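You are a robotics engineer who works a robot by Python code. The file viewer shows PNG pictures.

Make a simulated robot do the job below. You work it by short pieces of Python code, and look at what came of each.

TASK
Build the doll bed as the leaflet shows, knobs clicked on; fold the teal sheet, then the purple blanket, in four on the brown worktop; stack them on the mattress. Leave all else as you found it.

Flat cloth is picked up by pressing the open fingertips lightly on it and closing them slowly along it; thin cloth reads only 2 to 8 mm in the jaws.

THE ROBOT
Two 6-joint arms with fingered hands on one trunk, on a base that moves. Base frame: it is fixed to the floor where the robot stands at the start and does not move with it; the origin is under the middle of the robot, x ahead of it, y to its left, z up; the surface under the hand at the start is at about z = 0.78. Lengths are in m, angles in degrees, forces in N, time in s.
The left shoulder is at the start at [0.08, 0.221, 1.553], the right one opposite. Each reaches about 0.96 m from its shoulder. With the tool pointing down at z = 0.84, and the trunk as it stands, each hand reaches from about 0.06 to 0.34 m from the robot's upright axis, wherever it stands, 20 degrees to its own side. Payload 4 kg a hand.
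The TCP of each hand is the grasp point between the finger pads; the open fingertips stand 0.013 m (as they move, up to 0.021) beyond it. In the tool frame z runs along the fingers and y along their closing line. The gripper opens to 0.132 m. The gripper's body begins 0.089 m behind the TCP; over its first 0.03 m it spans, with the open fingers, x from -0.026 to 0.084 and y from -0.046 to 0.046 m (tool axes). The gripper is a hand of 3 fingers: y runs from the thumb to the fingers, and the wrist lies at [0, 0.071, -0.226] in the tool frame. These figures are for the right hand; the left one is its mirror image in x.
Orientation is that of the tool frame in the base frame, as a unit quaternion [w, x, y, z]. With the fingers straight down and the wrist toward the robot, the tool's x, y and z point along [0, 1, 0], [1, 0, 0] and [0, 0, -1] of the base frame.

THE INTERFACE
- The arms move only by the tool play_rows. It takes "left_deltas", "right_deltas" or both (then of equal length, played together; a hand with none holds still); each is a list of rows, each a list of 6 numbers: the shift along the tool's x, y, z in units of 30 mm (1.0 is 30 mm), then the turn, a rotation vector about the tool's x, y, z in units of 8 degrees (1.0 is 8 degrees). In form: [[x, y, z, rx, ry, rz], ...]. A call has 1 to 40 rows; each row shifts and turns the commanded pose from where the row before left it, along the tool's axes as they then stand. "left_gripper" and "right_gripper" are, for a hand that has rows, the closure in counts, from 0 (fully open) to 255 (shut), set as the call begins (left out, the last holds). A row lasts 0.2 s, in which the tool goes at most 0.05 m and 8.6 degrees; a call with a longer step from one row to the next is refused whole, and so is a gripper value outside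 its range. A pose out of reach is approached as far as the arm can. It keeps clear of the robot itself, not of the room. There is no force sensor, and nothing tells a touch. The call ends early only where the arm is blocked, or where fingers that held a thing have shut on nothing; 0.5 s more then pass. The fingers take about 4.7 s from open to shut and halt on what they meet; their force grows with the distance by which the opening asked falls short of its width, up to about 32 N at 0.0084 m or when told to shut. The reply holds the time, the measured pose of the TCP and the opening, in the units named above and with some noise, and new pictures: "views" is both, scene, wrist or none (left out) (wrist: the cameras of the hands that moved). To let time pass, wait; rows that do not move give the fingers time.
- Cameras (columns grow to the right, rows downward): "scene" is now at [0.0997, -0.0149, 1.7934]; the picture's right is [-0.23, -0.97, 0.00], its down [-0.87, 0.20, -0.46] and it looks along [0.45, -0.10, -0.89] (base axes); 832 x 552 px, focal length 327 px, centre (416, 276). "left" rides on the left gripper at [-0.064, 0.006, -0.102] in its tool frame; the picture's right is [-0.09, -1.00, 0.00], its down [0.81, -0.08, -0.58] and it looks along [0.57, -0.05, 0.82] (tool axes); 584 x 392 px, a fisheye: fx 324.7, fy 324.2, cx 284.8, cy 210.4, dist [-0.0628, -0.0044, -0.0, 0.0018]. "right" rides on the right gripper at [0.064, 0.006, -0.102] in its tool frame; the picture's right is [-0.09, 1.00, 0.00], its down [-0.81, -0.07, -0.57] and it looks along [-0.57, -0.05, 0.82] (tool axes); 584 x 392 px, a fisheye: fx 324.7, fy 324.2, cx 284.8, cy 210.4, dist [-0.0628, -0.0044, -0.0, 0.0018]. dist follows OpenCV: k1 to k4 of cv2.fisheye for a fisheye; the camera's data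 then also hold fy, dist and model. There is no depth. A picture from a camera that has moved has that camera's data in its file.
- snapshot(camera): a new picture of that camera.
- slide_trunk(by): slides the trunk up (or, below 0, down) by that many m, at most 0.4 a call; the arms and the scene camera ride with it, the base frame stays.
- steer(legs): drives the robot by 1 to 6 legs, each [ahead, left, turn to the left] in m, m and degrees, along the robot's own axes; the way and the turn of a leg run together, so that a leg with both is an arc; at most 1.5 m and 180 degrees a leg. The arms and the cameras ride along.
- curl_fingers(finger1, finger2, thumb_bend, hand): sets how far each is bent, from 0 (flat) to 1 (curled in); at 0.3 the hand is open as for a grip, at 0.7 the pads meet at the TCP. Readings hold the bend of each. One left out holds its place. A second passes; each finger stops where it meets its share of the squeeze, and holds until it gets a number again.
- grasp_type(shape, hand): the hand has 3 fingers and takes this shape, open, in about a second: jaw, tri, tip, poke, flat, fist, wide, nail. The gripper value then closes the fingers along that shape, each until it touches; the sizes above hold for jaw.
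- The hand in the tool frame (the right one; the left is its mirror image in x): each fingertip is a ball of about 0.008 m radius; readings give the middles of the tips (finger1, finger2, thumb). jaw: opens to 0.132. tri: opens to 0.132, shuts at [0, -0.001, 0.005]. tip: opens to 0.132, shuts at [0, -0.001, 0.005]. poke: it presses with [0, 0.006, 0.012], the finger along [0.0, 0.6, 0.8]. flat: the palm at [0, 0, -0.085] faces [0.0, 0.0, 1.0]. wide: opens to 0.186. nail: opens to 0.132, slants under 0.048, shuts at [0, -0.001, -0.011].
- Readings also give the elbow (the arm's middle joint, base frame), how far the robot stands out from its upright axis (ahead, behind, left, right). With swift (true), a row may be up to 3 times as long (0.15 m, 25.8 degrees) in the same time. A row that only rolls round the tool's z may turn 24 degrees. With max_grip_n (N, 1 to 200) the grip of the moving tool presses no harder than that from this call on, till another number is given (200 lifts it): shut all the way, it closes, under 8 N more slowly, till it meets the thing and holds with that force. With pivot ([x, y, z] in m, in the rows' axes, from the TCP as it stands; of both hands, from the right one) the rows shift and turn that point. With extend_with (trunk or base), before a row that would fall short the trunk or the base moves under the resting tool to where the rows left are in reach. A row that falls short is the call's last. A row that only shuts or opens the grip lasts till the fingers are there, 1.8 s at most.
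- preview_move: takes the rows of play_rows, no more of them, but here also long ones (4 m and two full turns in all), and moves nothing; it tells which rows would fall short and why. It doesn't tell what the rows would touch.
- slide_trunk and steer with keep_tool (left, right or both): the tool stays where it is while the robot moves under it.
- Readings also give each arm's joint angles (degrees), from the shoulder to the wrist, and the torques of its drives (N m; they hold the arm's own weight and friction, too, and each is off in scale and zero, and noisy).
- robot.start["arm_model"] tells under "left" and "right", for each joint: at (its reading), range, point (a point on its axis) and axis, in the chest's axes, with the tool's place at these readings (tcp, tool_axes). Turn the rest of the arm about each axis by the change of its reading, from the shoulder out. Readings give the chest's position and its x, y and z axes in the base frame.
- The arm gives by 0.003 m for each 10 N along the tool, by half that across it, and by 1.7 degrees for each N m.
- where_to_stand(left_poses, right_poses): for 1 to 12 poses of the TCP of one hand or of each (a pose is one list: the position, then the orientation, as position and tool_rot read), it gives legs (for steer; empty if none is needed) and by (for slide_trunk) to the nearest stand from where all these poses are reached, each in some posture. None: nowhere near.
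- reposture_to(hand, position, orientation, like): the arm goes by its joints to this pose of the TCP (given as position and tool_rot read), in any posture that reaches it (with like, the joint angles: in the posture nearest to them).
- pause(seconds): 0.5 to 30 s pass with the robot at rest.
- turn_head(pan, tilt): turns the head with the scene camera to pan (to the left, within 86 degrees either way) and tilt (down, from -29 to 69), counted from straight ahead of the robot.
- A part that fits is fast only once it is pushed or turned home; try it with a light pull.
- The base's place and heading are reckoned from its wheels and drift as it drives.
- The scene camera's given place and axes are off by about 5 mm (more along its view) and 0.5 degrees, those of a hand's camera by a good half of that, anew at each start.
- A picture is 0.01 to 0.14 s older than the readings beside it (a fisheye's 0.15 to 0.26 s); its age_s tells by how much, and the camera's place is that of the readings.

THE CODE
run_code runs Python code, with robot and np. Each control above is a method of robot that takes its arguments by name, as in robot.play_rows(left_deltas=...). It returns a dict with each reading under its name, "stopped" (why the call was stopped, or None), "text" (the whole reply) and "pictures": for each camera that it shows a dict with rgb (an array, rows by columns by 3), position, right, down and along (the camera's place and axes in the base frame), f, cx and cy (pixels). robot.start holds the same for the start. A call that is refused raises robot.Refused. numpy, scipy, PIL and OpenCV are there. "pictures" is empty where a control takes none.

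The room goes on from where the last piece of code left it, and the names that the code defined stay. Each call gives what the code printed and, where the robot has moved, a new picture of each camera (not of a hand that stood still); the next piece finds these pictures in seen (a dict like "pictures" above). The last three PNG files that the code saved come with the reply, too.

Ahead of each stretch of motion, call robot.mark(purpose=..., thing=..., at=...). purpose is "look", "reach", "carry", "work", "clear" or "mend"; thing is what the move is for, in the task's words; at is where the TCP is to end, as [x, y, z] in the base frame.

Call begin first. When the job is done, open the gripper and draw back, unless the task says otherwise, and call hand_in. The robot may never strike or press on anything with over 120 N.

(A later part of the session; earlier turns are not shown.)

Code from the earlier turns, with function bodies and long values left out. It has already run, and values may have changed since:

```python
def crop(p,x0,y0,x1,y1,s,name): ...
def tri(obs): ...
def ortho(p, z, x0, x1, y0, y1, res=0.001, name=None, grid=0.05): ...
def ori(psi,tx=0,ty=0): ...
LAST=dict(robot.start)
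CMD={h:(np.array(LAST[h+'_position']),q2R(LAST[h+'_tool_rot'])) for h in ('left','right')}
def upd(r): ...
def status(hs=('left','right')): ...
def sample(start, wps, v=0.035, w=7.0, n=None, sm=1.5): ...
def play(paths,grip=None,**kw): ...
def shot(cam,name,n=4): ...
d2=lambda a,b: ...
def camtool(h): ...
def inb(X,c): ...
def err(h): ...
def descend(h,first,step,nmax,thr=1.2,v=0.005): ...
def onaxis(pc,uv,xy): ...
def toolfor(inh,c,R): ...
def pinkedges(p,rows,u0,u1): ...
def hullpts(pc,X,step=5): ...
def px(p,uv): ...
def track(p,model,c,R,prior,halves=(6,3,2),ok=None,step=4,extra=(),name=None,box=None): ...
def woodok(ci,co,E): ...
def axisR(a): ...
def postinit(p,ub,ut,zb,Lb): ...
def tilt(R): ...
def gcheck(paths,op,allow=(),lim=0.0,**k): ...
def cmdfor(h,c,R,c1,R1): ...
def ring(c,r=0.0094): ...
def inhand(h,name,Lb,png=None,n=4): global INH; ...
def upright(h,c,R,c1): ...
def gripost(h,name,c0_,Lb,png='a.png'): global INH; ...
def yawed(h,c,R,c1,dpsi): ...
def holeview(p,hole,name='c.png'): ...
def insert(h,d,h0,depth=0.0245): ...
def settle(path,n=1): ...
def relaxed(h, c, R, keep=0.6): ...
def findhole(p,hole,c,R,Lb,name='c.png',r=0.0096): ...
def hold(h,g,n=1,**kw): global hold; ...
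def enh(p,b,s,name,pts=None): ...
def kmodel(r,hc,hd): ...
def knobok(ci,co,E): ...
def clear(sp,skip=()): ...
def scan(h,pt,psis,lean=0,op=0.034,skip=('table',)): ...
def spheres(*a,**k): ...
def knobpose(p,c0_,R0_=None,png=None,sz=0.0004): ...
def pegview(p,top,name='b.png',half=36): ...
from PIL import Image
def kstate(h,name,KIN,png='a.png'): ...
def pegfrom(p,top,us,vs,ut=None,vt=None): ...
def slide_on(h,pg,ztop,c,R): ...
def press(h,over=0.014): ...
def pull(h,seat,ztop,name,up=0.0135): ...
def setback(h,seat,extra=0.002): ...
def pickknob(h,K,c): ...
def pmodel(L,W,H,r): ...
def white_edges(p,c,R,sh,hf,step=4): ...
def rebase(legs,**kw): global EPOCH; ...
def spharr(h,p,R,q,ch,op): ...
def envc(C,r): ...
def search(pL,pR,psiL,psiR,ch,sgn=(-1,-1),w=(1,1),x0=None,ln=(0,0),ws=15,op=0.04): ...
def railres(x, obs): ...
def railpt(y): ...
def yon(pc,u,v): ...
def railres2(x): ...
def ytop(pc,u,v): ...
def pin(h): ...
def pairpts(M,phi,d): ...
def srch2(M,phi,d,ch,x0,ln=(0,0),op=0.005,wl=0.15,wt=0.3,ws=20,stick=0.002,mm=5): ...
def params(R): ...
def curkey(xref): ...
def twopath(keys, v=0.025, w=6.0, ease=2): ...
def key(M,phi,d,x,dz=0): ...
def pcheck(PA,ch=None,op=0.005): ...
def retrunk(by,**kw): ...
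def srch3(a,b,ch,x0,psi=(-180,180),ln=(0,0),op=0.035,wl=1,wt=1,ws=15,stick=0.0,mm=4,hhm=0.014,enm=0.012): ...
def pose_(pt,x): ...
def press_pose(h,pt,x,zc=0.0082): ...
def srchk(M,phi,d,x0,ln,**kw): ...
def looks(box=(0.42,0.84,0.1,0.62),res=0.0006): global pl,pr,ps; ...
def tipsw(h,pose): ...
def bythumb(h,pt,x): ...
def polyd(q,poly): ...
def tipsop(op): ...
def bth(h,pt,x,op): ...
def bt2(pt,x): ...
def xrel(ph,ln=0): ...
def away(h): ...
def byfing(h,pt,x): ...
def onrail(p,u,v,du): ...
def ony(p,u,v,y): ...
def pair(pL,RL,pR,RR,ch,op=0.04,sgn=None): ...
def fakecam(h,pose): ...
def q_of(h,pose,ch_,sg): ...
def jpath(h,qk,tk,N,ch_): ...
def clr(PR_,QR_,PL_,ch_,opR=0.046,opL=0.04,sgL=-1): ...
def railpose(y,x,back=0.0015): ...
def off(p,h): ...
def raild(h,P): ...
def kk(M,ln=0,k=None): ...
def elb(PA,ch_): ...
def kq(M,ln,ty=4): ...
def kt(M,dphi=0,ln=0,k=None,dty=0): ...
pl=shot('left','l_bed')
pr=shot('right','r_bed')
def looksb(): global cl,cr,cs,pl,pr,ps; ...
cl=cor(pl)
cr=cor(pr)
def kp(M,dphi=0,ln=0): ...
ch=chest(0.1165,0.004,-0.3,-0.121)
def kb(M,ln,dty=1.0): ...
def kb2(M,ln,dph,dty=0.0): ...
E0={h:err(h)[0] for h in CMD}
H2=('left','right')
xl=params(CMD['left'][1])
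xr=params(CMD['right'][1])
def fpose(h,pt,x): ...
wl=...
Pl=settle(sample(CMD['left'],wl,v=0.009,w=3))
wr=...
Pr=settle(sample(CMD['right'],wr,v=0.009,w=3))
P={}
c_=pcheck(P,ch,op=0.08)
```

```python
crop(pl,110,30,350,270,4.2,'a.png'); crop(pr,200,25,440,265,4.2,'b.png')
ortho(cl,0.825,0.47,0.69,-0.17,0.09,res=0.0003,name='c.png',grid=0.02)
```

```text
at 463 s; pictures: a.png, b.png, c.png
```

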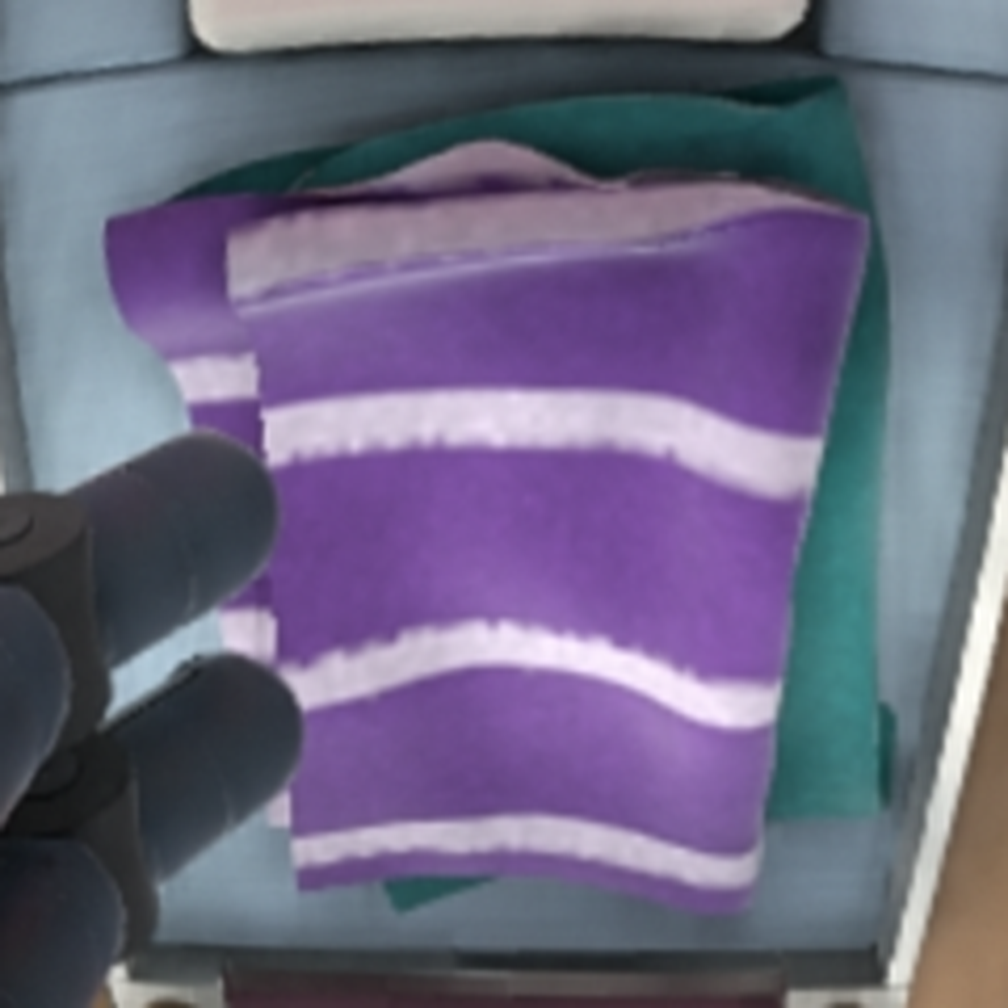

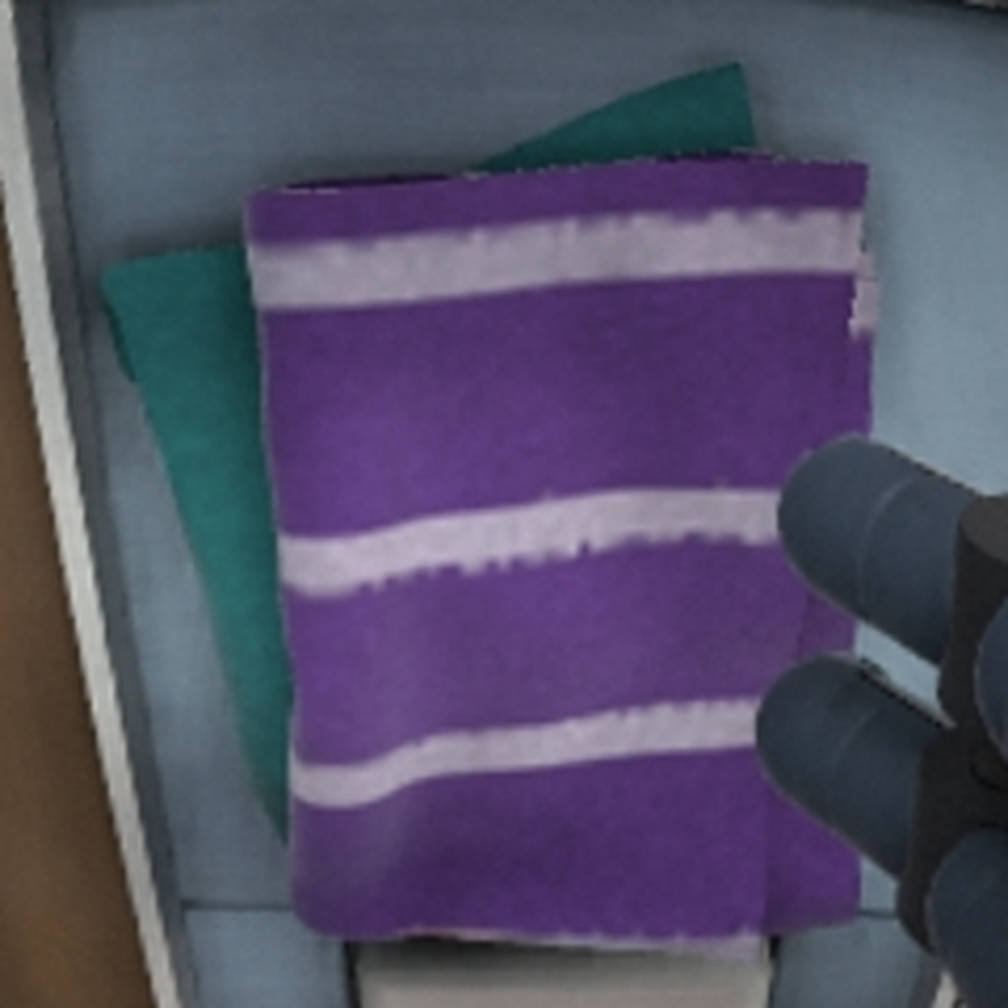

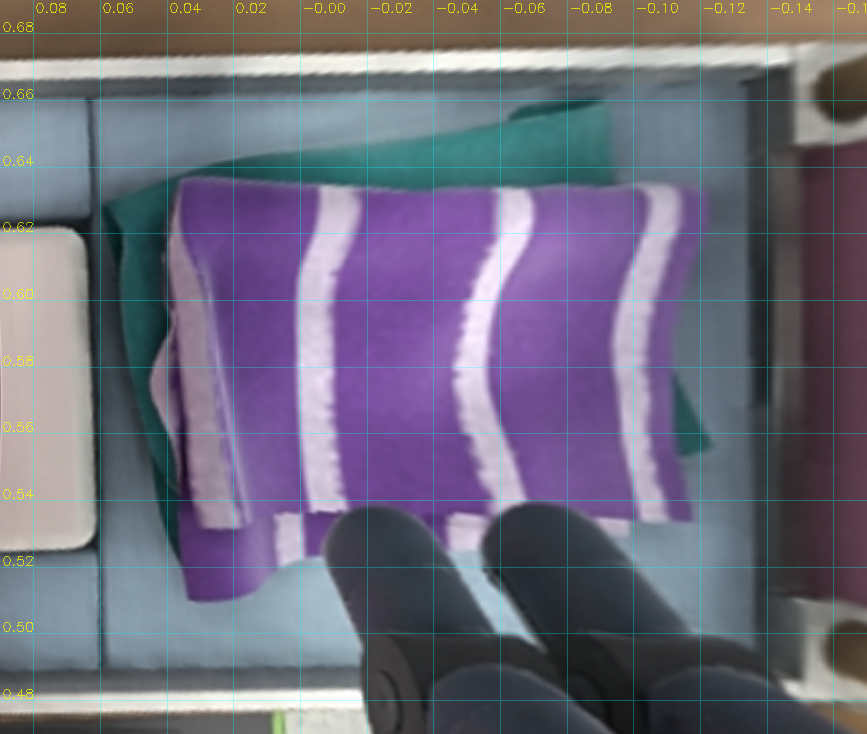

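```python
fl=lambda u,v:(110+u/4.2-0.5,30+v/4.2-0.5); fr_=lambda u,v:(200+u/4.2-0.5,25+v/4.2-0.5)
for nm,l_,r_ in [('far-left',(866,218),(300,918)),('near-left top',(228,237),(767,955)),('near-left bottom',(108,218),(860,915)),('far-right',(745,910),(247,195)),('near-right',(298,888),(866,163)),('s1 far',(815,465),(293,782)),('s2 far',(778,705),(281,562)),('s3 far',(760,868),(252,278)),('s3 near',(295,852),(860,242)),('s3 mid',(540,833),(545,255)),('s2 mid',(500,645),(570,522)),('s1 mid',(520,420),(560,742)),('teal tip',(400,910),(738,64)),('teal far right',(878,818),(103,272))]:
    X,res=tri([(cl,*fl(*l_)),(cr,*fr_(*r_))]); print(nm,np.round(X,4),res)
```

```text
far-left [0.633  0.0389 0.837 ] [array([-0.4, -0.1]), array([-0.3,  0. ])]
near-left top [0.5362 0.0355 0.8468] [array([-2.1,  0.3]), array([-1.5, -0.3])]
near-left bottom [0.5126 0.0362 0.8338] [array([-1.3,  0.3]), array([-1. , -0.2])]
far-right [ 0.6324 -0.1126  0.8334] [array([0.9, 0.1]), array([ 1.2, -0.1])]
near-right [ 0.533  -0.12    0.8215] [array([ 0.3, -0. ]), array([0.4, 0.1])]
s1 far [ 0.6304 -0.0026  0.8422] [array([0.7, 0.1]), array([ 0.6, -0.1])]
s2 far [ 0.6299 -0.0507  0.8429] [array([0.2, 0. ]), array([ 0.2, -0. ])]
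s3 far [ 0.633  -0.0987  0.8347] [array([-0., -0.]), array([-0.,  0.])]
s3 near [ 0.534  -0.1064  0.8244] [array([-0.1,  0. ]), array([-0.1, -0. ])]
s3 mid [ 0.5871 -0.0997  0.8239] [array([-0.5,  0. ]), array([-0.7, -0. ])]
s2 mid [ 0.5801 -0.0506  0.8261] [array([ 1.1, -0. ]), array([1.1, 0. ])]
s1 mid [ 0.5811 -0.0033  0.8282] [array([-1.1,  0. ]), array([-1., -0.])]
teal tip [ 0.5546 -0.1338  0.8139] [array([-0.1,  0. ]), array([-0.2, -0. ])]
teal far right [ 0.6609 -0.0968  0.8209] [array([0.5, 0.1]), array([ 0.7, -0.1])]
at 463 s; pictures: none, as the robot has not moved
```

```python
op_=0.0675; T_=tipsop(op_)
def patpose(thumb,x):
    R_=ori(*x); return (np.array(thumb)-R_@T_[2],R_)
best=[]
for psl in (-180,-186,-191):
  for psr in (-177,-183,-188):
    for ty in (3,6,9):
        L=patpose((0.628,0.004,0.8305),(psl,-0.5,ty)); Rr=patpose((0.628,-0.072,0.8295),(psr,-0.5,-ty))
        c_=pair(L[0],L[1],Rr[0],Rr[1],ch,op=op_)
        print(psl,psr,ty,np.round(c_,3),np.round((L[0]+T_@L[1].T)[:2].mean(0),3),np.round((Rr[0]+T_@Rr[1].T)[:2].mean(0),3))
```

```text
-180 -177 3 [13.797 -0.006  0.038] [0.544 0.004 0.83 ] [ 0.544 -0.076  0.829]
-180 -177 6 [12.221  0.018  0.032] [0.544 0.004 0.83 ] [ 0.544 -0.076  0.829]
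-180 -177 9 [10.483  0.04   0.025] [0.544 0.004 0.83 ] [ 0.544 -0.076  0.829]
-180 -183 3 [22.574 -0.018  0.038] [0.544 0.004 0.83 ] [ 0.544 -0.068  0.829]
-180 -183 6 [21.39   0.006  0.032] [0.544 0.004 0.83 ] [ 0.544 -0.067  0.829]
-180 -183 9 [20.011  0.03   0.025] [0.544 0.004 0.83 ] [ 0.544 -0.067  0.829]
-180 -188 3 [29.499 -0.028  0.038] [0.544 0.004 0.83 ] [ 0.545 -0.06   0.829]
-180 -188 6 [28.704 -0.004  0.032] [0.544 0.004 0.83 ] [ 0.545 -0.06   0.829]
-180 -188 9 [27.715  0.02   0.025] [0.544 0.004 0.83 ] [ 0.545 -0.06   0.829]
-186 -177 3 [13.797  0.005  0.035] [0.544 0.013 0.83 ] [ 0.544 -0.076  0.829]
-186 -177 6 [12.221  0.029  0.028] [0.544 0.013 0.83 ] [ 0.544 -0.076  0.829]
-186 -177 9 [10.483  0.049  0.022] [0.544 0.013 0.83 ] [ 0.544 -0.076  0.829]
-186 -183 3 [22.25  -0.006  0.035] [0.544 0.013 0.83 ] [ 0.544 -0.068  0.829]
-186 -183 6 [21.184  0.018  0.028] [0.544 0.013 0.83 ] [ 0.544 -0.067  0.829]
-186 -183 9 [19.949  0.041  0.022] [0.544 0.013 0.83 ] [ 0.544 -0.067  0.829]
-186 -188 3 [22.25  -0.016  0.035] [0.544 0.013 0.83 ] [ 0.545 -0.06   0.829]
-186 -188 6 [21.184  0.008  0.028] [0.544 0.013 0.83 ] [ 0.545 -0.06   0.829]
-186 -188 9 [19.949  0.032  0.022] [0.544 0.013 0.83 ] [ 0.545 -0.06   0.829]
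-191 -177 3 [13.797  0.015  0.033] [0.546 0.02  0.83 ] [ 0.544 -0.076  0.829]
-191 -177 6 [12.221  0.039  0.026] [0.546 0.02  0.83 ] [ 0.544 -0.076  0.829]
-191 -177 9 [10.483  0.054  0.02 ] [0.546 0.02  0.83 ] [ 0.544 -0.076  0.829]
-191 -183 3 [15.07   0.003  0.033] [0.546 0.02  0.83 ] [ 0.544 -0.068  0.829]
-191 -183 6 [13.701  0.027  0.026] [0.546 0.02  0.83 ] [ 0.544 -0.067  0.829]
-191 -183 9 [12.184  0.048  0.02 ] [0.546 0.02  0.83 ] [ 0.544 -0.067  0.829]
-191 -188 3 [15.07  -0.006  0.033] [0.546 0.02  0.83 ] [ 0.545 -0.06   0.829]
-191 -188 6 [13.701  0.017  0.026] [0.546 0.02  0.83 ] [ 0.545 -0.06   0.829]
-191 -188 9 [12.184  0.041  0.02 ] [0.546 0.02  0.83 ] [ 0.545 -0.06   0.829]
at 463 s; pictures: none, as the robot has not moved
```

```python
robot.mark(purpose='work',thing='purple blanket: pat the curled edge and corner flat',at=[0.586,-0.03,0.836])
tg={'left':patpose((0.628,0.004,0.8310),(-191,-0.5,4)),'right':patpose((0.628,-0.072,0.8295),(-177,-0.5,-4))}
P={}
for h in H2:
    p1,R1=tg[h]; p1=p1-E0[h]/1000
    A=sample(CMD[h],[(p1+[-0.002,0,0.045],R1),(p1+[-0.002,0,0.024],R1)],n=5,sm=1.0)
    B=[(p1+[-0.002*z_/0.024,0,z_],R1) for z_ in (0.016,0.009,0.004,0.001,0.0)]
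    P[h]=A+B+[B[-1]]*3
c_=pcheck(P,ch,op=0.075)
assert c_[:,0].min()>3 and c_[:,1].min()>0.005 and c_[:,2].min()>0.01
r=play(P,grip={'left':125,'right':125})
for h in H2: print(h,np.round(tipsw(h,camtool(h)),4),err(h)[0]-E0[h],err(h)[1])
looksb()
```

```text
13 rows; margin 7.6 @0, hand-hand 0.025 @4, room 0.035 @9
left [[0.5481 0.0311 0.8291]
 [0.5422 0.0082 0.8316]
 [0.6282 0.0038 0.8315]] [-0.5  0.1 -0.2] [-0.21 -0.08  0.44]
right [[ 0.5443 -0.0891  0.8283]
 [ 0.5445 -0.0643  0.8295]
 [ 0.6283 -0.0716  0.8298]] [ 0.   0.  -0.5] [-0.32 -0.23  0.14]
at 466 s; pictures: scene, right, left, b.png, c.png
```

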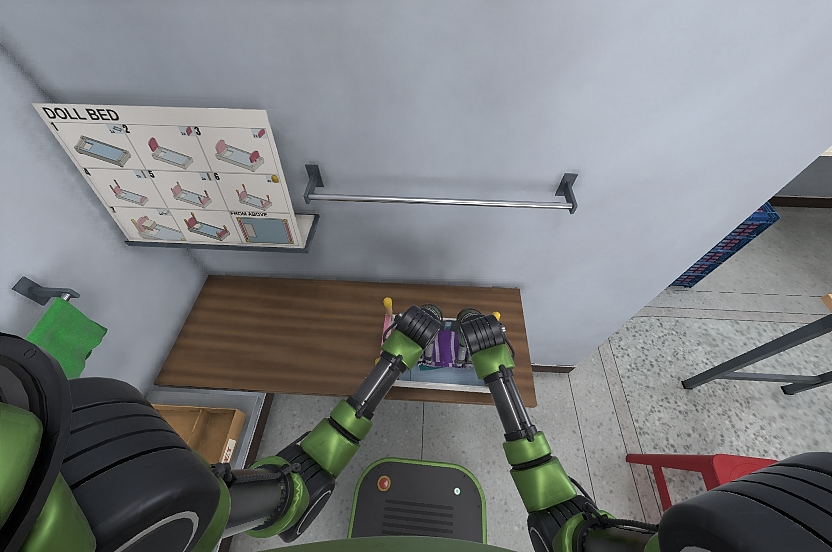

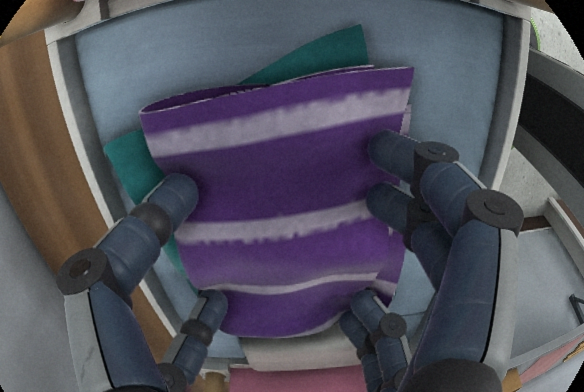

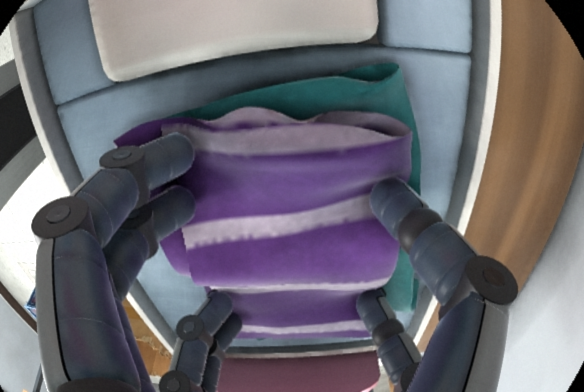

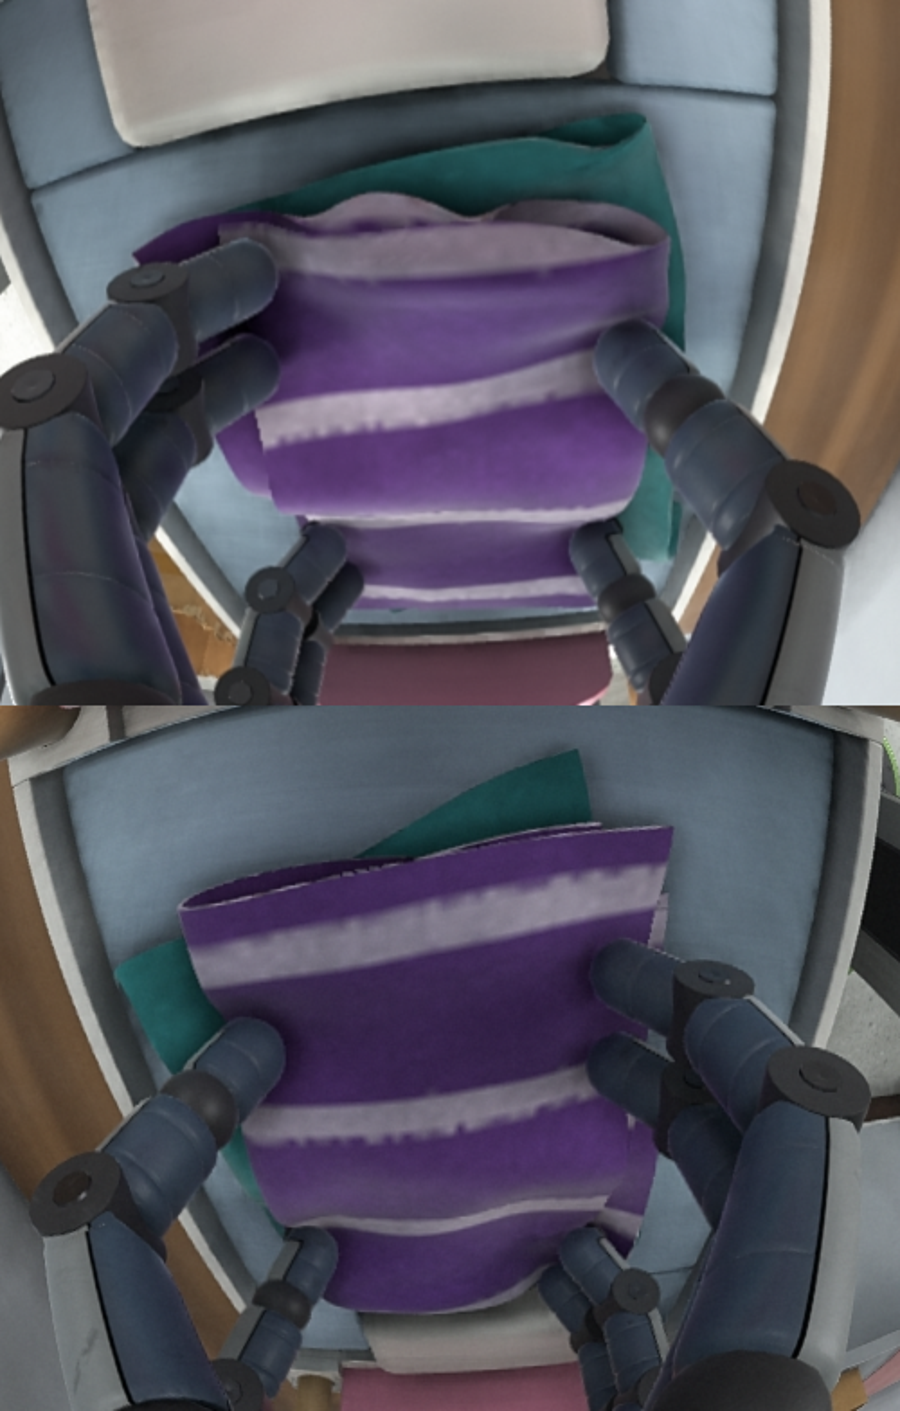

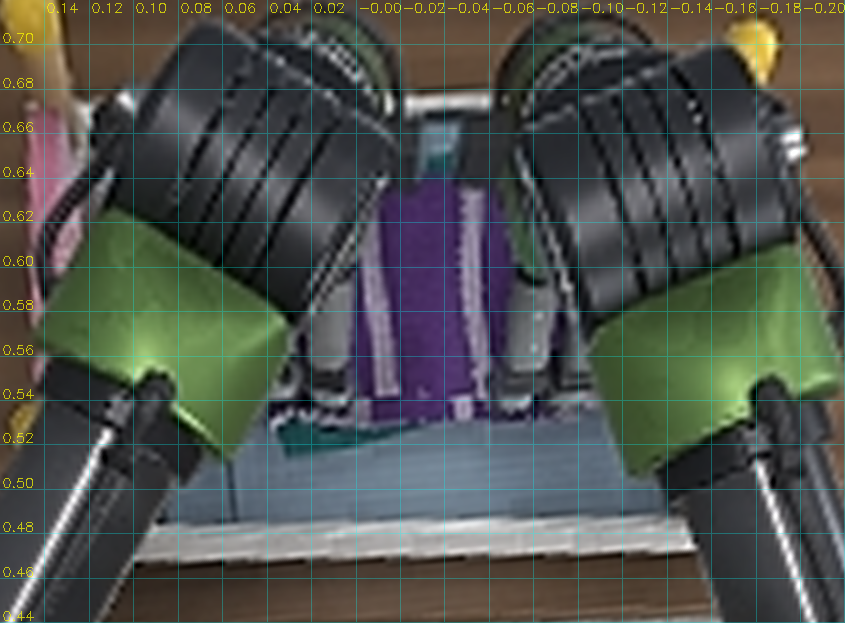

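```python
robot.mark(purpose='clear',thing='stacked sheet and blanket',at=[0.565,-0.03,0.96])
P={}
for h,sy in (('left',1),('right',-1)):
    p0,R0=CMD[h]; x_=params(R0); R1=ori(x_[0],x_[1]+8,x_[2])
    P[h]=[CMD[h]]+sample(CMD[h],[(p0+[0,0,0.04],R0),(p0+[-0.015,sy*0.012,0.125],R1)],n=7)
c_=pcheck(P,ch,op=0.115)
print(np.round(c_,3))
assert c_[:,0].min()>3 and c_[:,1].min()>0.005 and c_[:,2].min()>0.01
r=play({h:P[h][1:] for h in H2},grip={'left':125,'right':125})
status()
looksb()
crop(pl,110,10,390,290,3.6,'a.png'); crop(pr,160,10,440,290,3.6,'b.png')
```

```text
8 rows; margin 10.4 @7, hand-hand 0.025 @0, room 0.035 @0
[[12.735  0.025  0.035]
 [12.481  0.025  0.041]
 [11.884  0.026  0.052]
 [11.438  0.03   0.054]
 [11.155  0.038  0.053]
 [10.846  0.046  0.055]
 [10.532  0.054  0.062]
 [10.398  0.057  0.064]]
t 468.1 stopped None chest [0.1228, 0.005, 1.432]
  left [0.57   0.0231 0.9603] err mm [ 0.4  0.5 -3.2] rot err [-0.12 -0.29 -0.05] open 0.0676 q [-31.7, -6.3, 0.0, 122.9, -13.0, -70.3, -158.9] tq [-1.4, 8.21, 0.55, 6.95, -0.27, 0.6, -0.05]
  right [ 0.569  -0.0861  0.9584] err mm [ 0.9  4.5 -0.6] rot err [-0.23 -0.34  0.37] open 0.0674 q [-22.2, -11.2, 0.0, 127.2, -11.8, -69.3, -160.7] tq [0.93, 5.69, -0.48, 6.3, -0.09, 0.88, -0.11]
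at 468 s; pictures: scene, right, left, c.png, a.png, b.png
```

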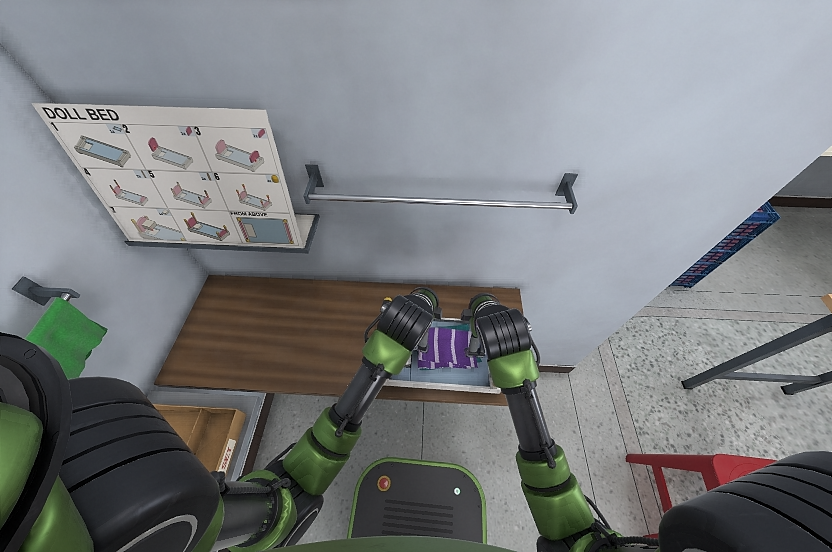

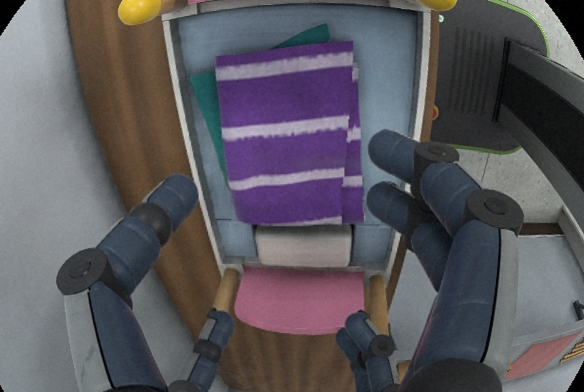

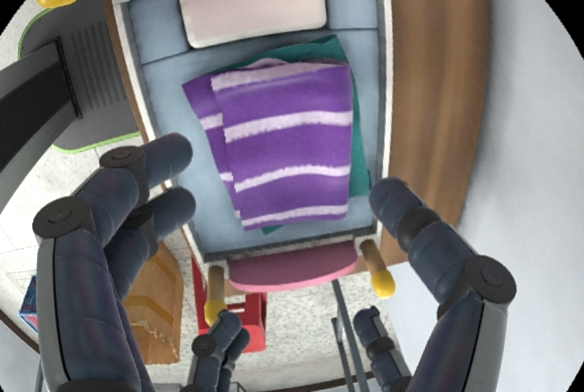

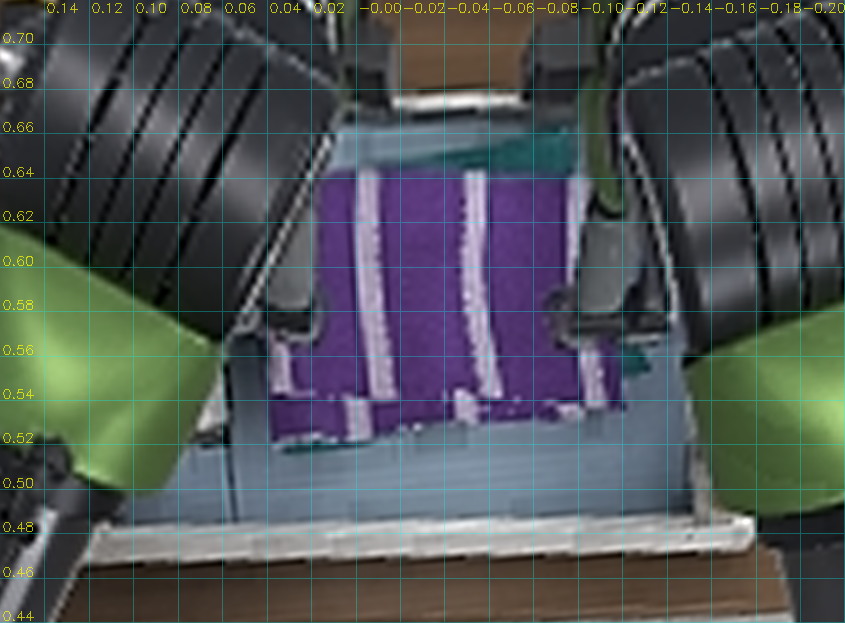

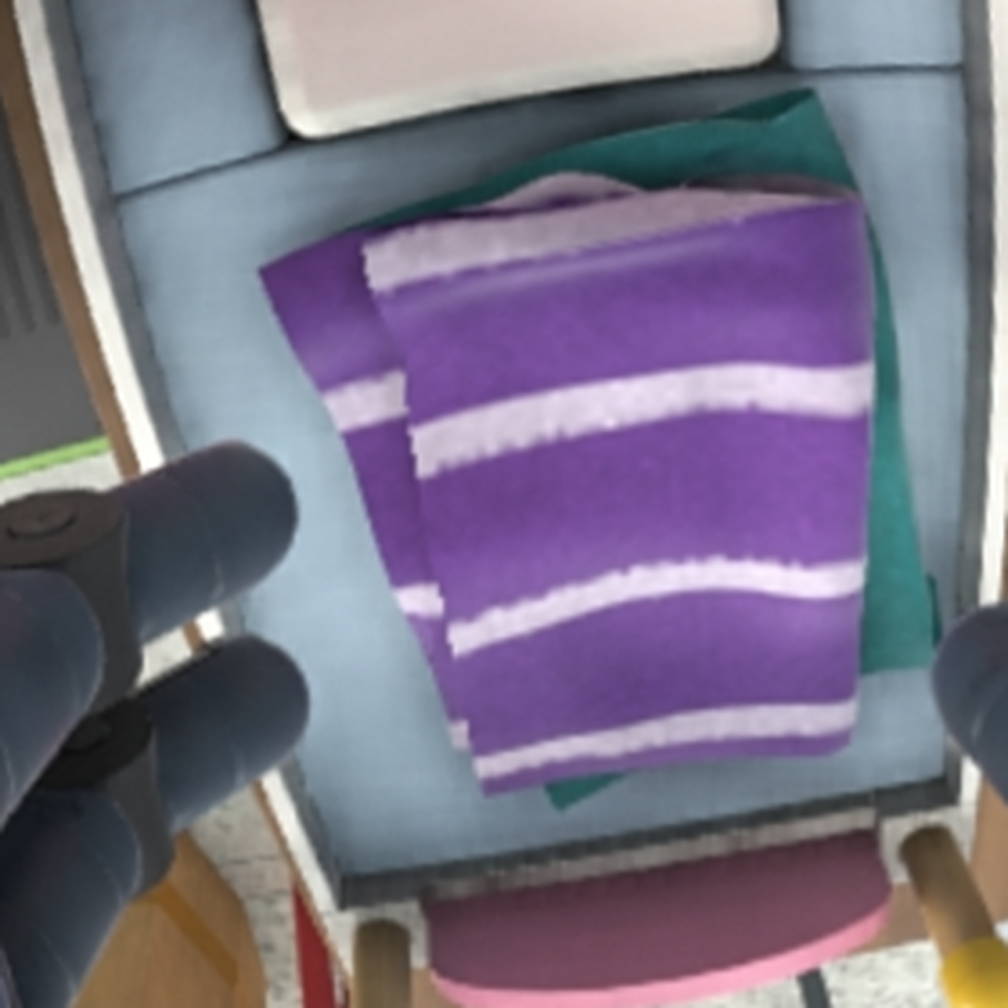

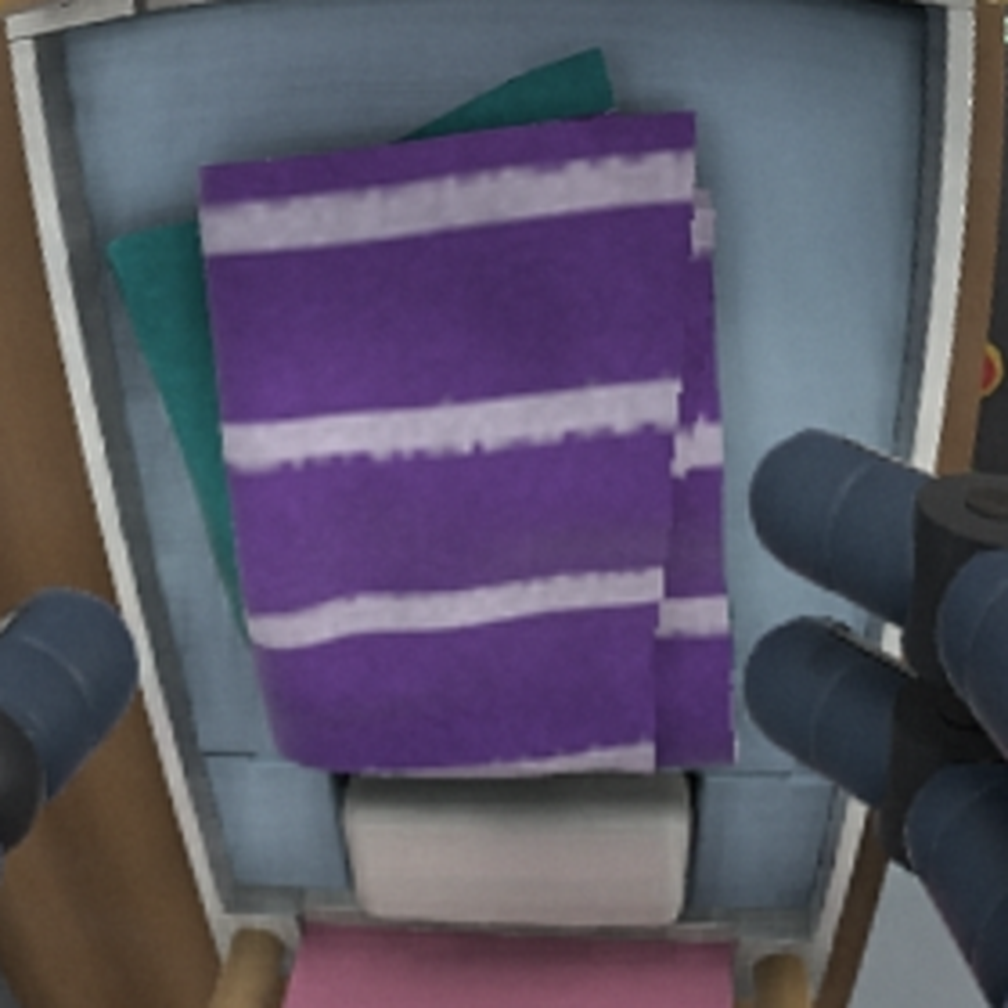

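```python
fl=lambda u,v:(110+u/3.6-0.5,10+v/3.6-0.5); fr_=lambda u,v:(160+u/3.6-0.5,10+v/3.6-0.5)
for nm,l_,r_ in [('far-left',(860,200),(290,760)),('near-left top',(364,245),(654,770)),('near-left bottom',(260,271),(734,763)),('far-right',(848,748),(201,167)),('near-right',(484,794),(695,113)),('s1 far',(872,388),(250,630)),('s1 near',(416,453),(662,585)),('s2 far',(863,580),(225,446)),('s2 near',(450,640),(679,401)),('s3 far',(855,715),(202,230)),('s3 near',(477,770),(693,176))]:
    X,res=tri([(cl,*fl(*l_)),(cr,*fr_(*r_))]); print(nm,np.round(X,4),res)
for x_,z_,y_,ln in [(0.46,1.02,0.17,25),(0.44,1.02,0.2,25),(0.44,1.0,0.2,30),(0.42,1.0,0.22,25)]:
    P={}
    for h,sy in (('left',1),('right',-1)):
        p0,R0=CMD[h]; xx=params(R0); R1=ori(xx[0],ln,xx[2]); Rm=ori(xx[0],(xx[1]+ln)/2,xx[2])
        P[h]=sample(CMD[h],[(np.array([p0[0]-0.03,p0[1]+sy*0.02,1.01]),Rm),(np.array([x_,sy*y_,z_]),R1)],n=10)
    pcheck(P,ch,op=0.132)
```

```text
far-left [0.6316 0.0372 0.8394] [array([-2. , -0.1]), array([-1.5,  0.2])]
near-left top [0.5377 0.0386 0.8331] [array([-0.4,  0.1]), array([-0.3, -0. ])]
near-left bottom [0.5167 0.0371 0.8305] [array([ 0.3, -0.1]), array([0.2, 0.1])]
far-right [ 0.6349 -0.1135  0.8301] [array([0.3, 0. ]), array([ 0.4, -0. ])]
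near-right [ 0.5362 -0.1215  0.8164] [array([ 0.1, -0. ]), array([0.2, 0. ])]
s1 far [ 0.6348 -0.0043  0.8403] [array([-0.2, -0. ]), array([-0.2,  0. ])]
s1 near [ 0.5392 -0.0121  0.8256] [array([-0.1,  0. ]), array([-0.1, -0. ])]
s2 far [ 0.6338 -0.0527  0.8401] [array([0.1, 0. ]), array([ 0.1, -0. ])]
s2 near [ 0.5382 -0.0602  0.8285] [array([ 0., -0.]), array([0.1, 0. ])]
s3 far [ 0.6355 -0.1     0.8325] [array([0.1, 0. ]), array([ 0.2, -0. ])]
s3 near [ 0.5365 -0.1084  0.8209] [array([ 0.2, -0. ]), array([0.3, 0. ])]
10 rows; margin -16.6 @9, hand-hand 0.063 @0, room 0.049 @4
10 rows; margin -40.9 @9, hand-hand 0.064 @0, room 0.049 @3
10 rows; margin -57.5 @9, hand-hand 0.064 @0, room 0.042 @4
10 rows; margin -62.1 @9, hand-hand 0.064 @9, room 0.046 @3
at 468 s; pictures: none, as the robot has not moved
```

```python
res_=[]
for x_ in (0.50,0.53,0.56):
  for z_ in (1.04,1.08):
    for ln in (15,25,35):
      for dy in (0.10,0.15):
        for yaw in (0,12):
          tgt={}
          for h,sy in (('left',1),('right',-1)):
            p0,R0=CMD[h]; xx=params(R0); tgt[h]=(np.array([x_,p0[1]+sy*dy,z_]),ori(xx[0]+sy*yaw,ln,xx[2]))
          c_=pair(*tgt['left'],*tgt['right'],ch,op=0.132)
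          res_.append((round(c_[0],1),round(c_[1],3),round(c_[2],3),x_,z_,ln,dy,yaw))
res_.sort(reverse=True)
for r_ in res_[:25]: print(r_)
print(LAST['left_elbow'] if 'left_elbow' in LAST else [k for k in LAST])
```

```text
(np.float64(5.3), np.float64(0.2), np.float64(0.05), 0.56, 1.04, 35, 0.1, 12)
(np.float64(5.2), np.float64(0.21), np.float64(0.072), 0.56, 1.04, 15, 0.1, 12)
(np.float64(4.2), np.float64(0.205), np.float64(0.06), 0.56, 1.04, 25, 0.1, 12)
(np.float64(2.4), np.float64(0.2), np.float64(0.05), 0.53, 1.04, 35, 0.1, 12)
(np.float64(1.3), np.float64(0.21), np.float64(0.074), 0.53, 1.04, 15, 0.1, 12)
(np.float64(1.1), np.float64(0.21), np.float64(0.112), 0.56, 1.08, 15, 0.1, 12)
(np.float64(0.7), np.float64(0.205), np.float64(0.061), 0.53, 1.04, 25, 0.1, 12)
(np.float64(-0.0), np.float64(0.2), np.float64(0.059), 0.5, 1.04, 35, 0.1, 12)
(np.float64(-0.2), np.float64(0.2), np.float64(0.09), 0.56, 1.08, 35, 0.1, 12)
(np.float64(-0.6), np.float64(0.205), np.float64(0.1), 0.56, 1.08, 25, 0.1, 12)
(np.float64(-1.5), np.float64(0.3), np.float64(0.057), 0.56, 1.04, 35, 0.15, 12)
(np.float64(-2.2), np.float64(0.3), np.float64(0.094), 0.56, 1.08, 35, 0.15, 12)
(np.float64(-2.3), np.float64(0.205), np.float64(0.072), 0.5, 1.04, 25, 0.1, 12)
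(np.float64(-2.4), np.float64(0.21), np.float64(0.085), 0.5, 1.04, 15, 0.1, 12)
(np.float64(-2.5), np.float64(0.3), np.float64(0.057), 0.53, 1.04, 35, 0.15, 12)
(np.float64(-2.8), np.float64(0.305), np.float64(0.066), 0.56, 1.04, 25, 0.15, 12)
(np.float64(-3.0), np.float64(0.305), np.float64(0.104), 0.56, 1.08, 25, 0.15, 12)
(np.float64(-3.1), np.float64(0.21), np.float64(0.113), 0.53, 1.08, 15, 0.1, 12)
(np.float64(-3.2), np.float64(0.306), np.float64(0.077), 0.56, 1.04, 15, 0.15, 12)
(np.float64(-3.2), np.float64(0.303), np.float64(0.112), 0.56, 1.08, 15, 0.15, 12)
(np.float64(-3.3), np.float64(0.2), np.float64(0.09), 0.53, 1.08, 35, 0.1, 12)
(np.float64(-3.6), np.float64(0.305), np.float64(0.068), 0.53, 1.04, 25, 0.15, 12)
(np.float64(-3.7), np.float64(0.307), np.float64(0.118), 0.53, 1.08, 15, 0.15, 12)
(np.float64(-3.8), np.float64(0.31), np.float64(0.08), 0.53, 1.04, 15, 0.15, 12)
(np.float64(-3.8), np.float64(0.3), np.float64(0.094), 0.53, 1.08, 35, 0.15, 12)
[0.198, 0.228, 1.055]
at 468 s; pictures: none, as the robot has not moved
```

```python
P={}
for h,sy in (('left',1),('right',-1)):
    p0,R0=CMD[h]; xx=params(R0)
    P[h]=sample(CMD[h],[(np.array([0.565,p0[1]+sy*0.07,1.03]),ori(xx[0]+sy*10,15,xx[2]))],n=9,sm=2.5)
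c_=pcheck(P,ch,op=0.132)
assert c_[:,0].min()>3 and c_[:,1].min()>0.005 and c_[:,2].min()>0.02
robot.mark(purpose='clear',thing='doll bed with the stacked sheet and blanket',at=[0.445,-0.03,1.03])
r=play(P,grip={'left':0,'right':0})
assert not r['stopped']
r=upd(robot.steer(legs=[[-0.12,0,0]]))
print(r['text'])
ps=shot('scene','s_now'); pl=shot('left','l_now'); pr=shot('right','r_now')
crop(ps,350,200,530,360,5.5,'a.png')
Image.fromarray(np.vstack([pl['rgb'],pr['rgb']])).resize((1050,1410),Image.BICUBIC).save('b.png')
crop(ps,40,85,340,245,4,'c.png')
```

```text
9 rows; margin 7.6 @8, hand-hand 0.061 @0, room 0.048 @3
time: 472.5
left_position: [0.4512, 0.0941, 1.026]
left_tool_rot: [0.068, -0.693, 0.707, -0.12]
left_opening: 0.1317
left_shape: jaw
left_bend: [0.3, 0.3, 0.3]
left_fingertips: [[-0.0117, 0.0733, 0.0054], [0.0121, 0.0744, 0.0049], [-0.0008, -0.0748, 0.0036]]
left_joint angles: [-25.8, -11.7, 0.0, 137.2, -18.2, -72.8, -157.1]
left_joint torques: [-0.98, 6.89, -0.13, 6.59, -0.14, 0.67, -0.06]
left_elbow: [0.051, 0.243, 1.057]
right_position: [0.453, -0.1549, 1.0289]
right_tool_rot: [0.114, -0.663, 0.736, -0.076]
right_opening: 0.1313
right_shape: jaw
right_bend: [0.3, 0.3, 0.31]
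right_fingertips: [[0.0123, 0.074, 0.0054], [-0.0112, 0.0737, 0.0043], [0.0008, -0.0749, 0.004]]
right_joint angles: [-14.2, -14.3, 0.0, 140.1, -14.7, -72.1, -160.9]
right_joint torques: [0.43, 4.28, -0.24, 5.74, -0.17, 0.87, -0.1]
right_elbow: [0.032, -0.229, 1.059]
trunk travel left (down, up): [-0.685, 0.155]
robot x, y, heading: [0.0034, 0.0016, 0.2]
stands out: [0.53, 0.29, 0.32, 0.31]
chest position: [0.0088, 0.0049, 1.432]
chest axes: [[1.0, 0.0004, -0.0021], [-0.0004, 1.0, 0.0001], [0.0021, -0.0001, 1.0]]
head pan, tilt: [5.0, 55.0]
at 473 s; pictures: scene, right, left, a.png, b.png, c.png
```

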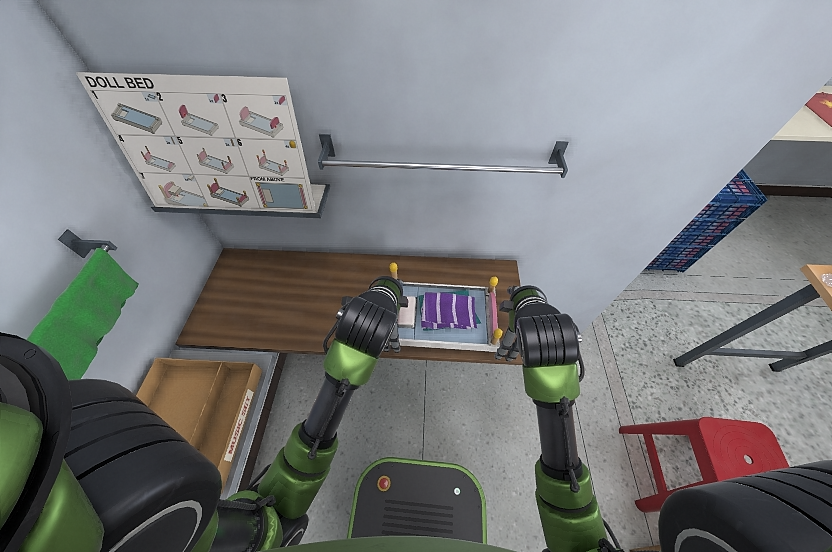

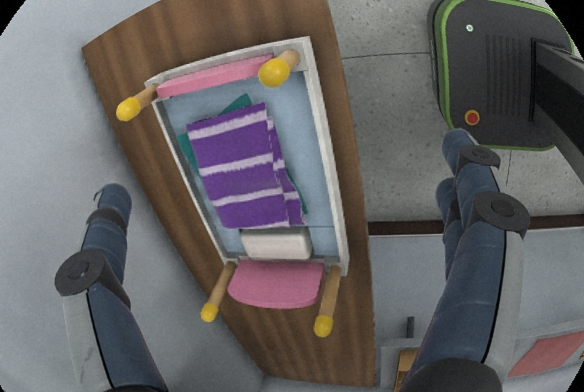

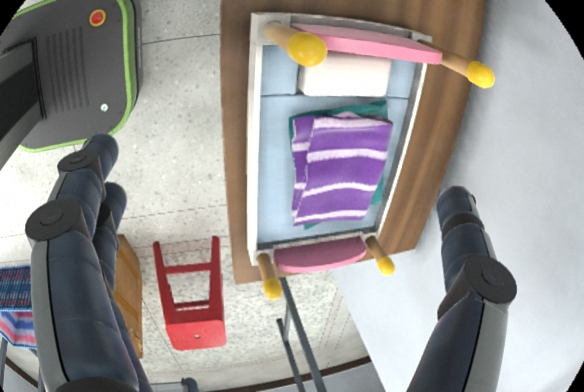

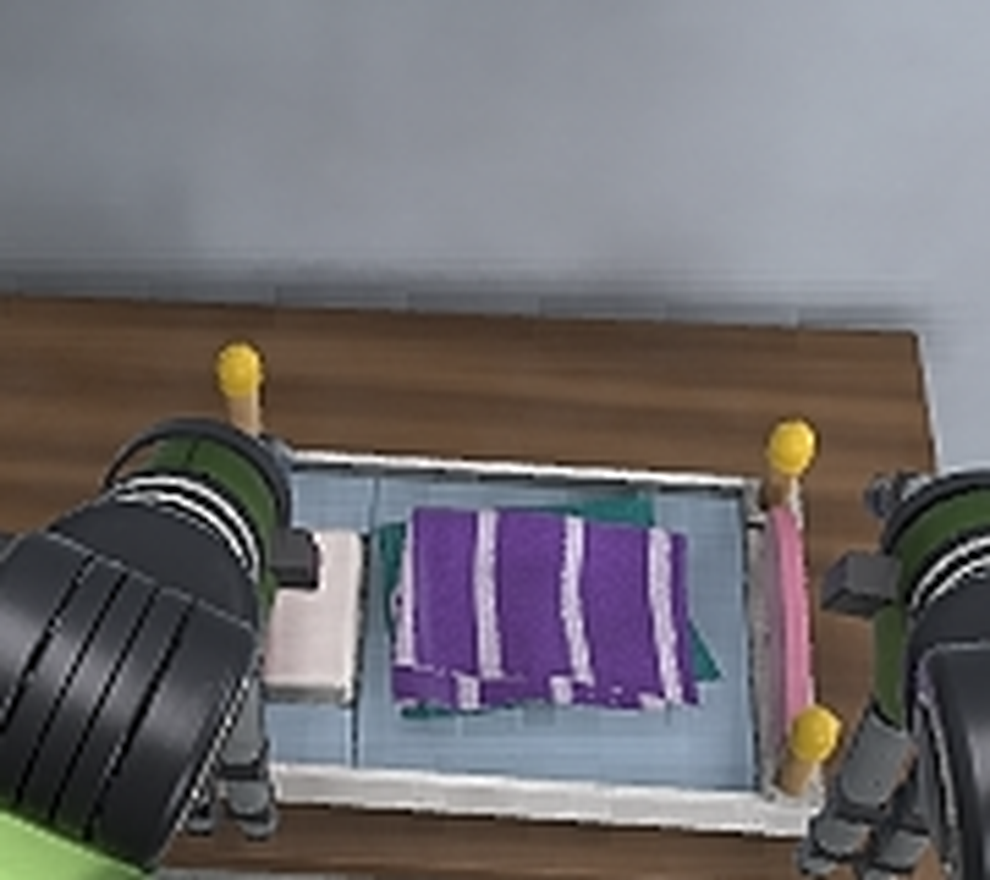

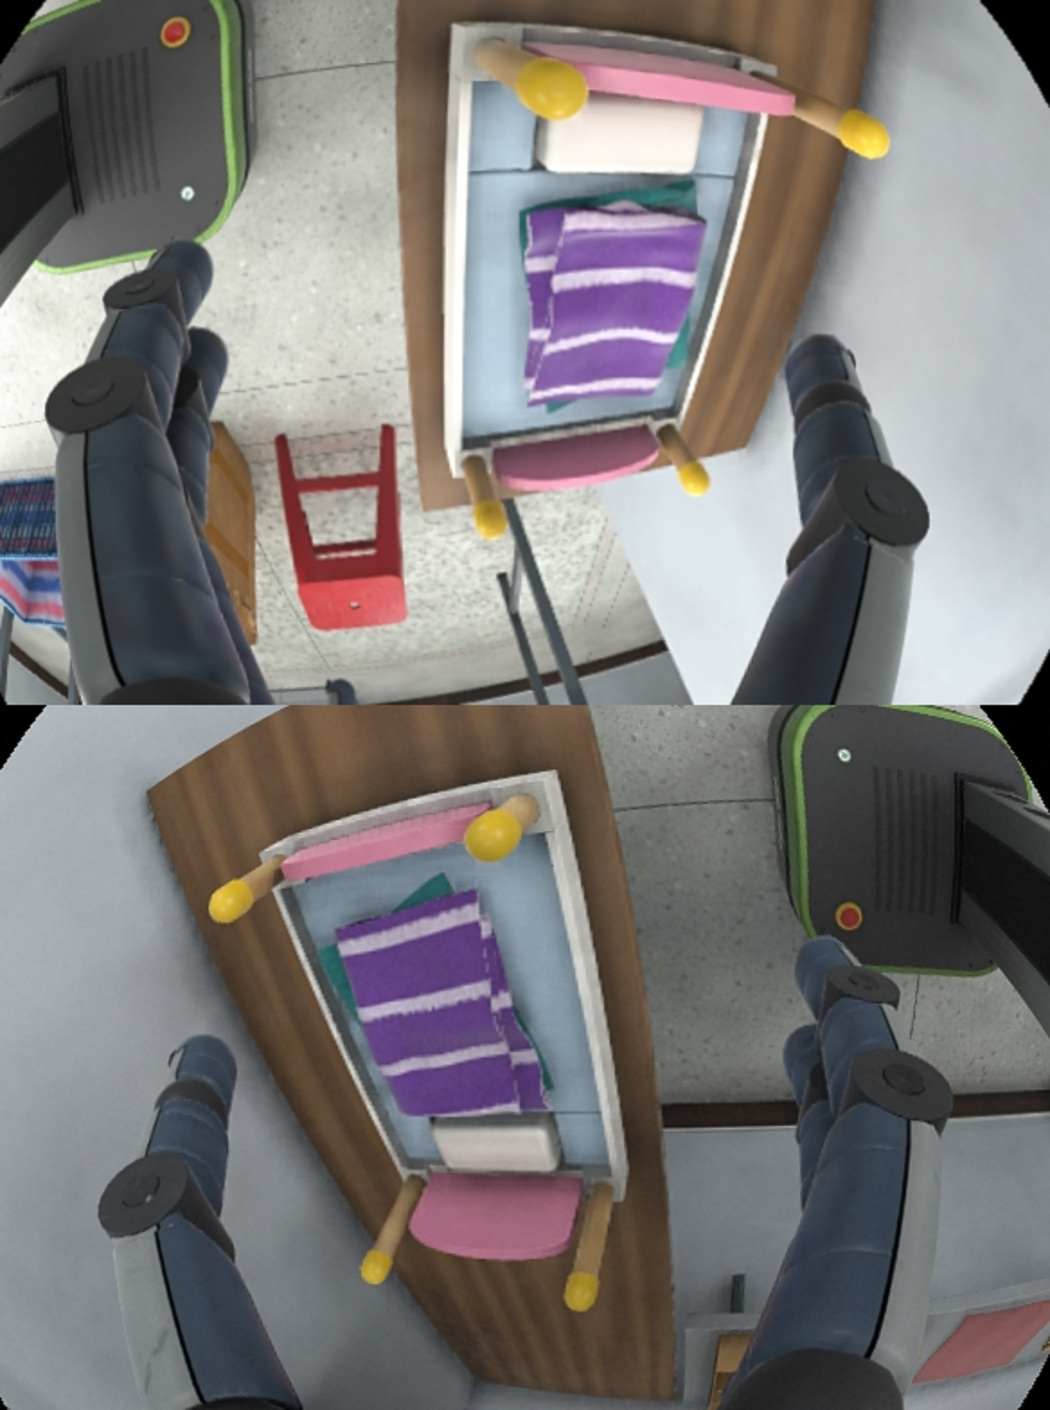

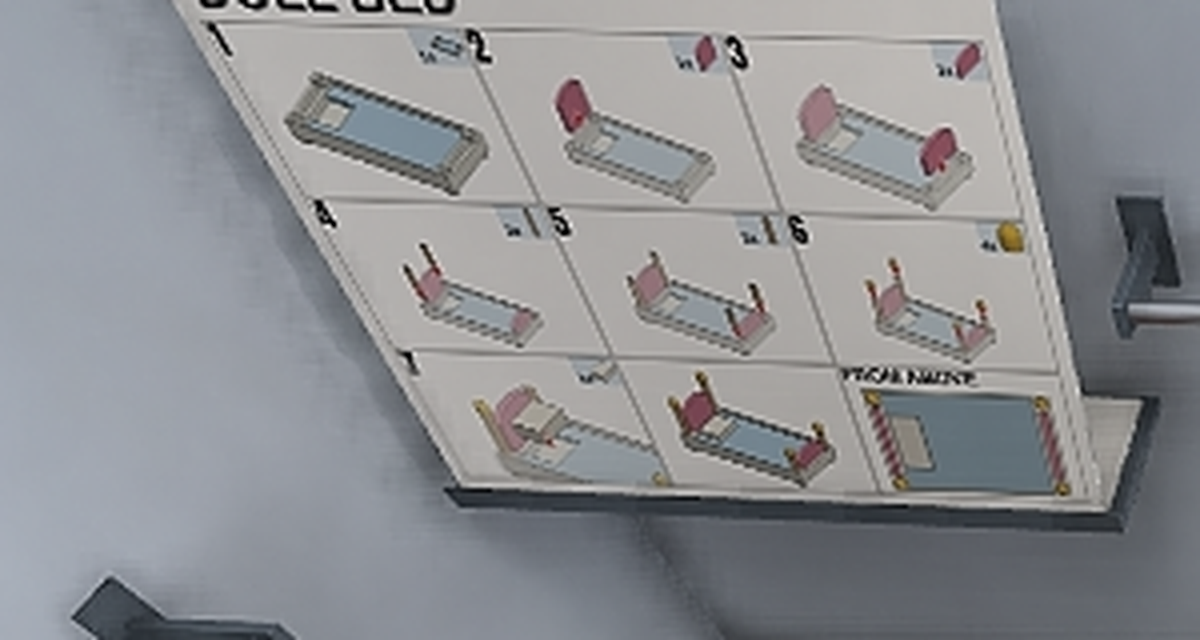

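Request:
hand_in()

```text
Handed in.
```

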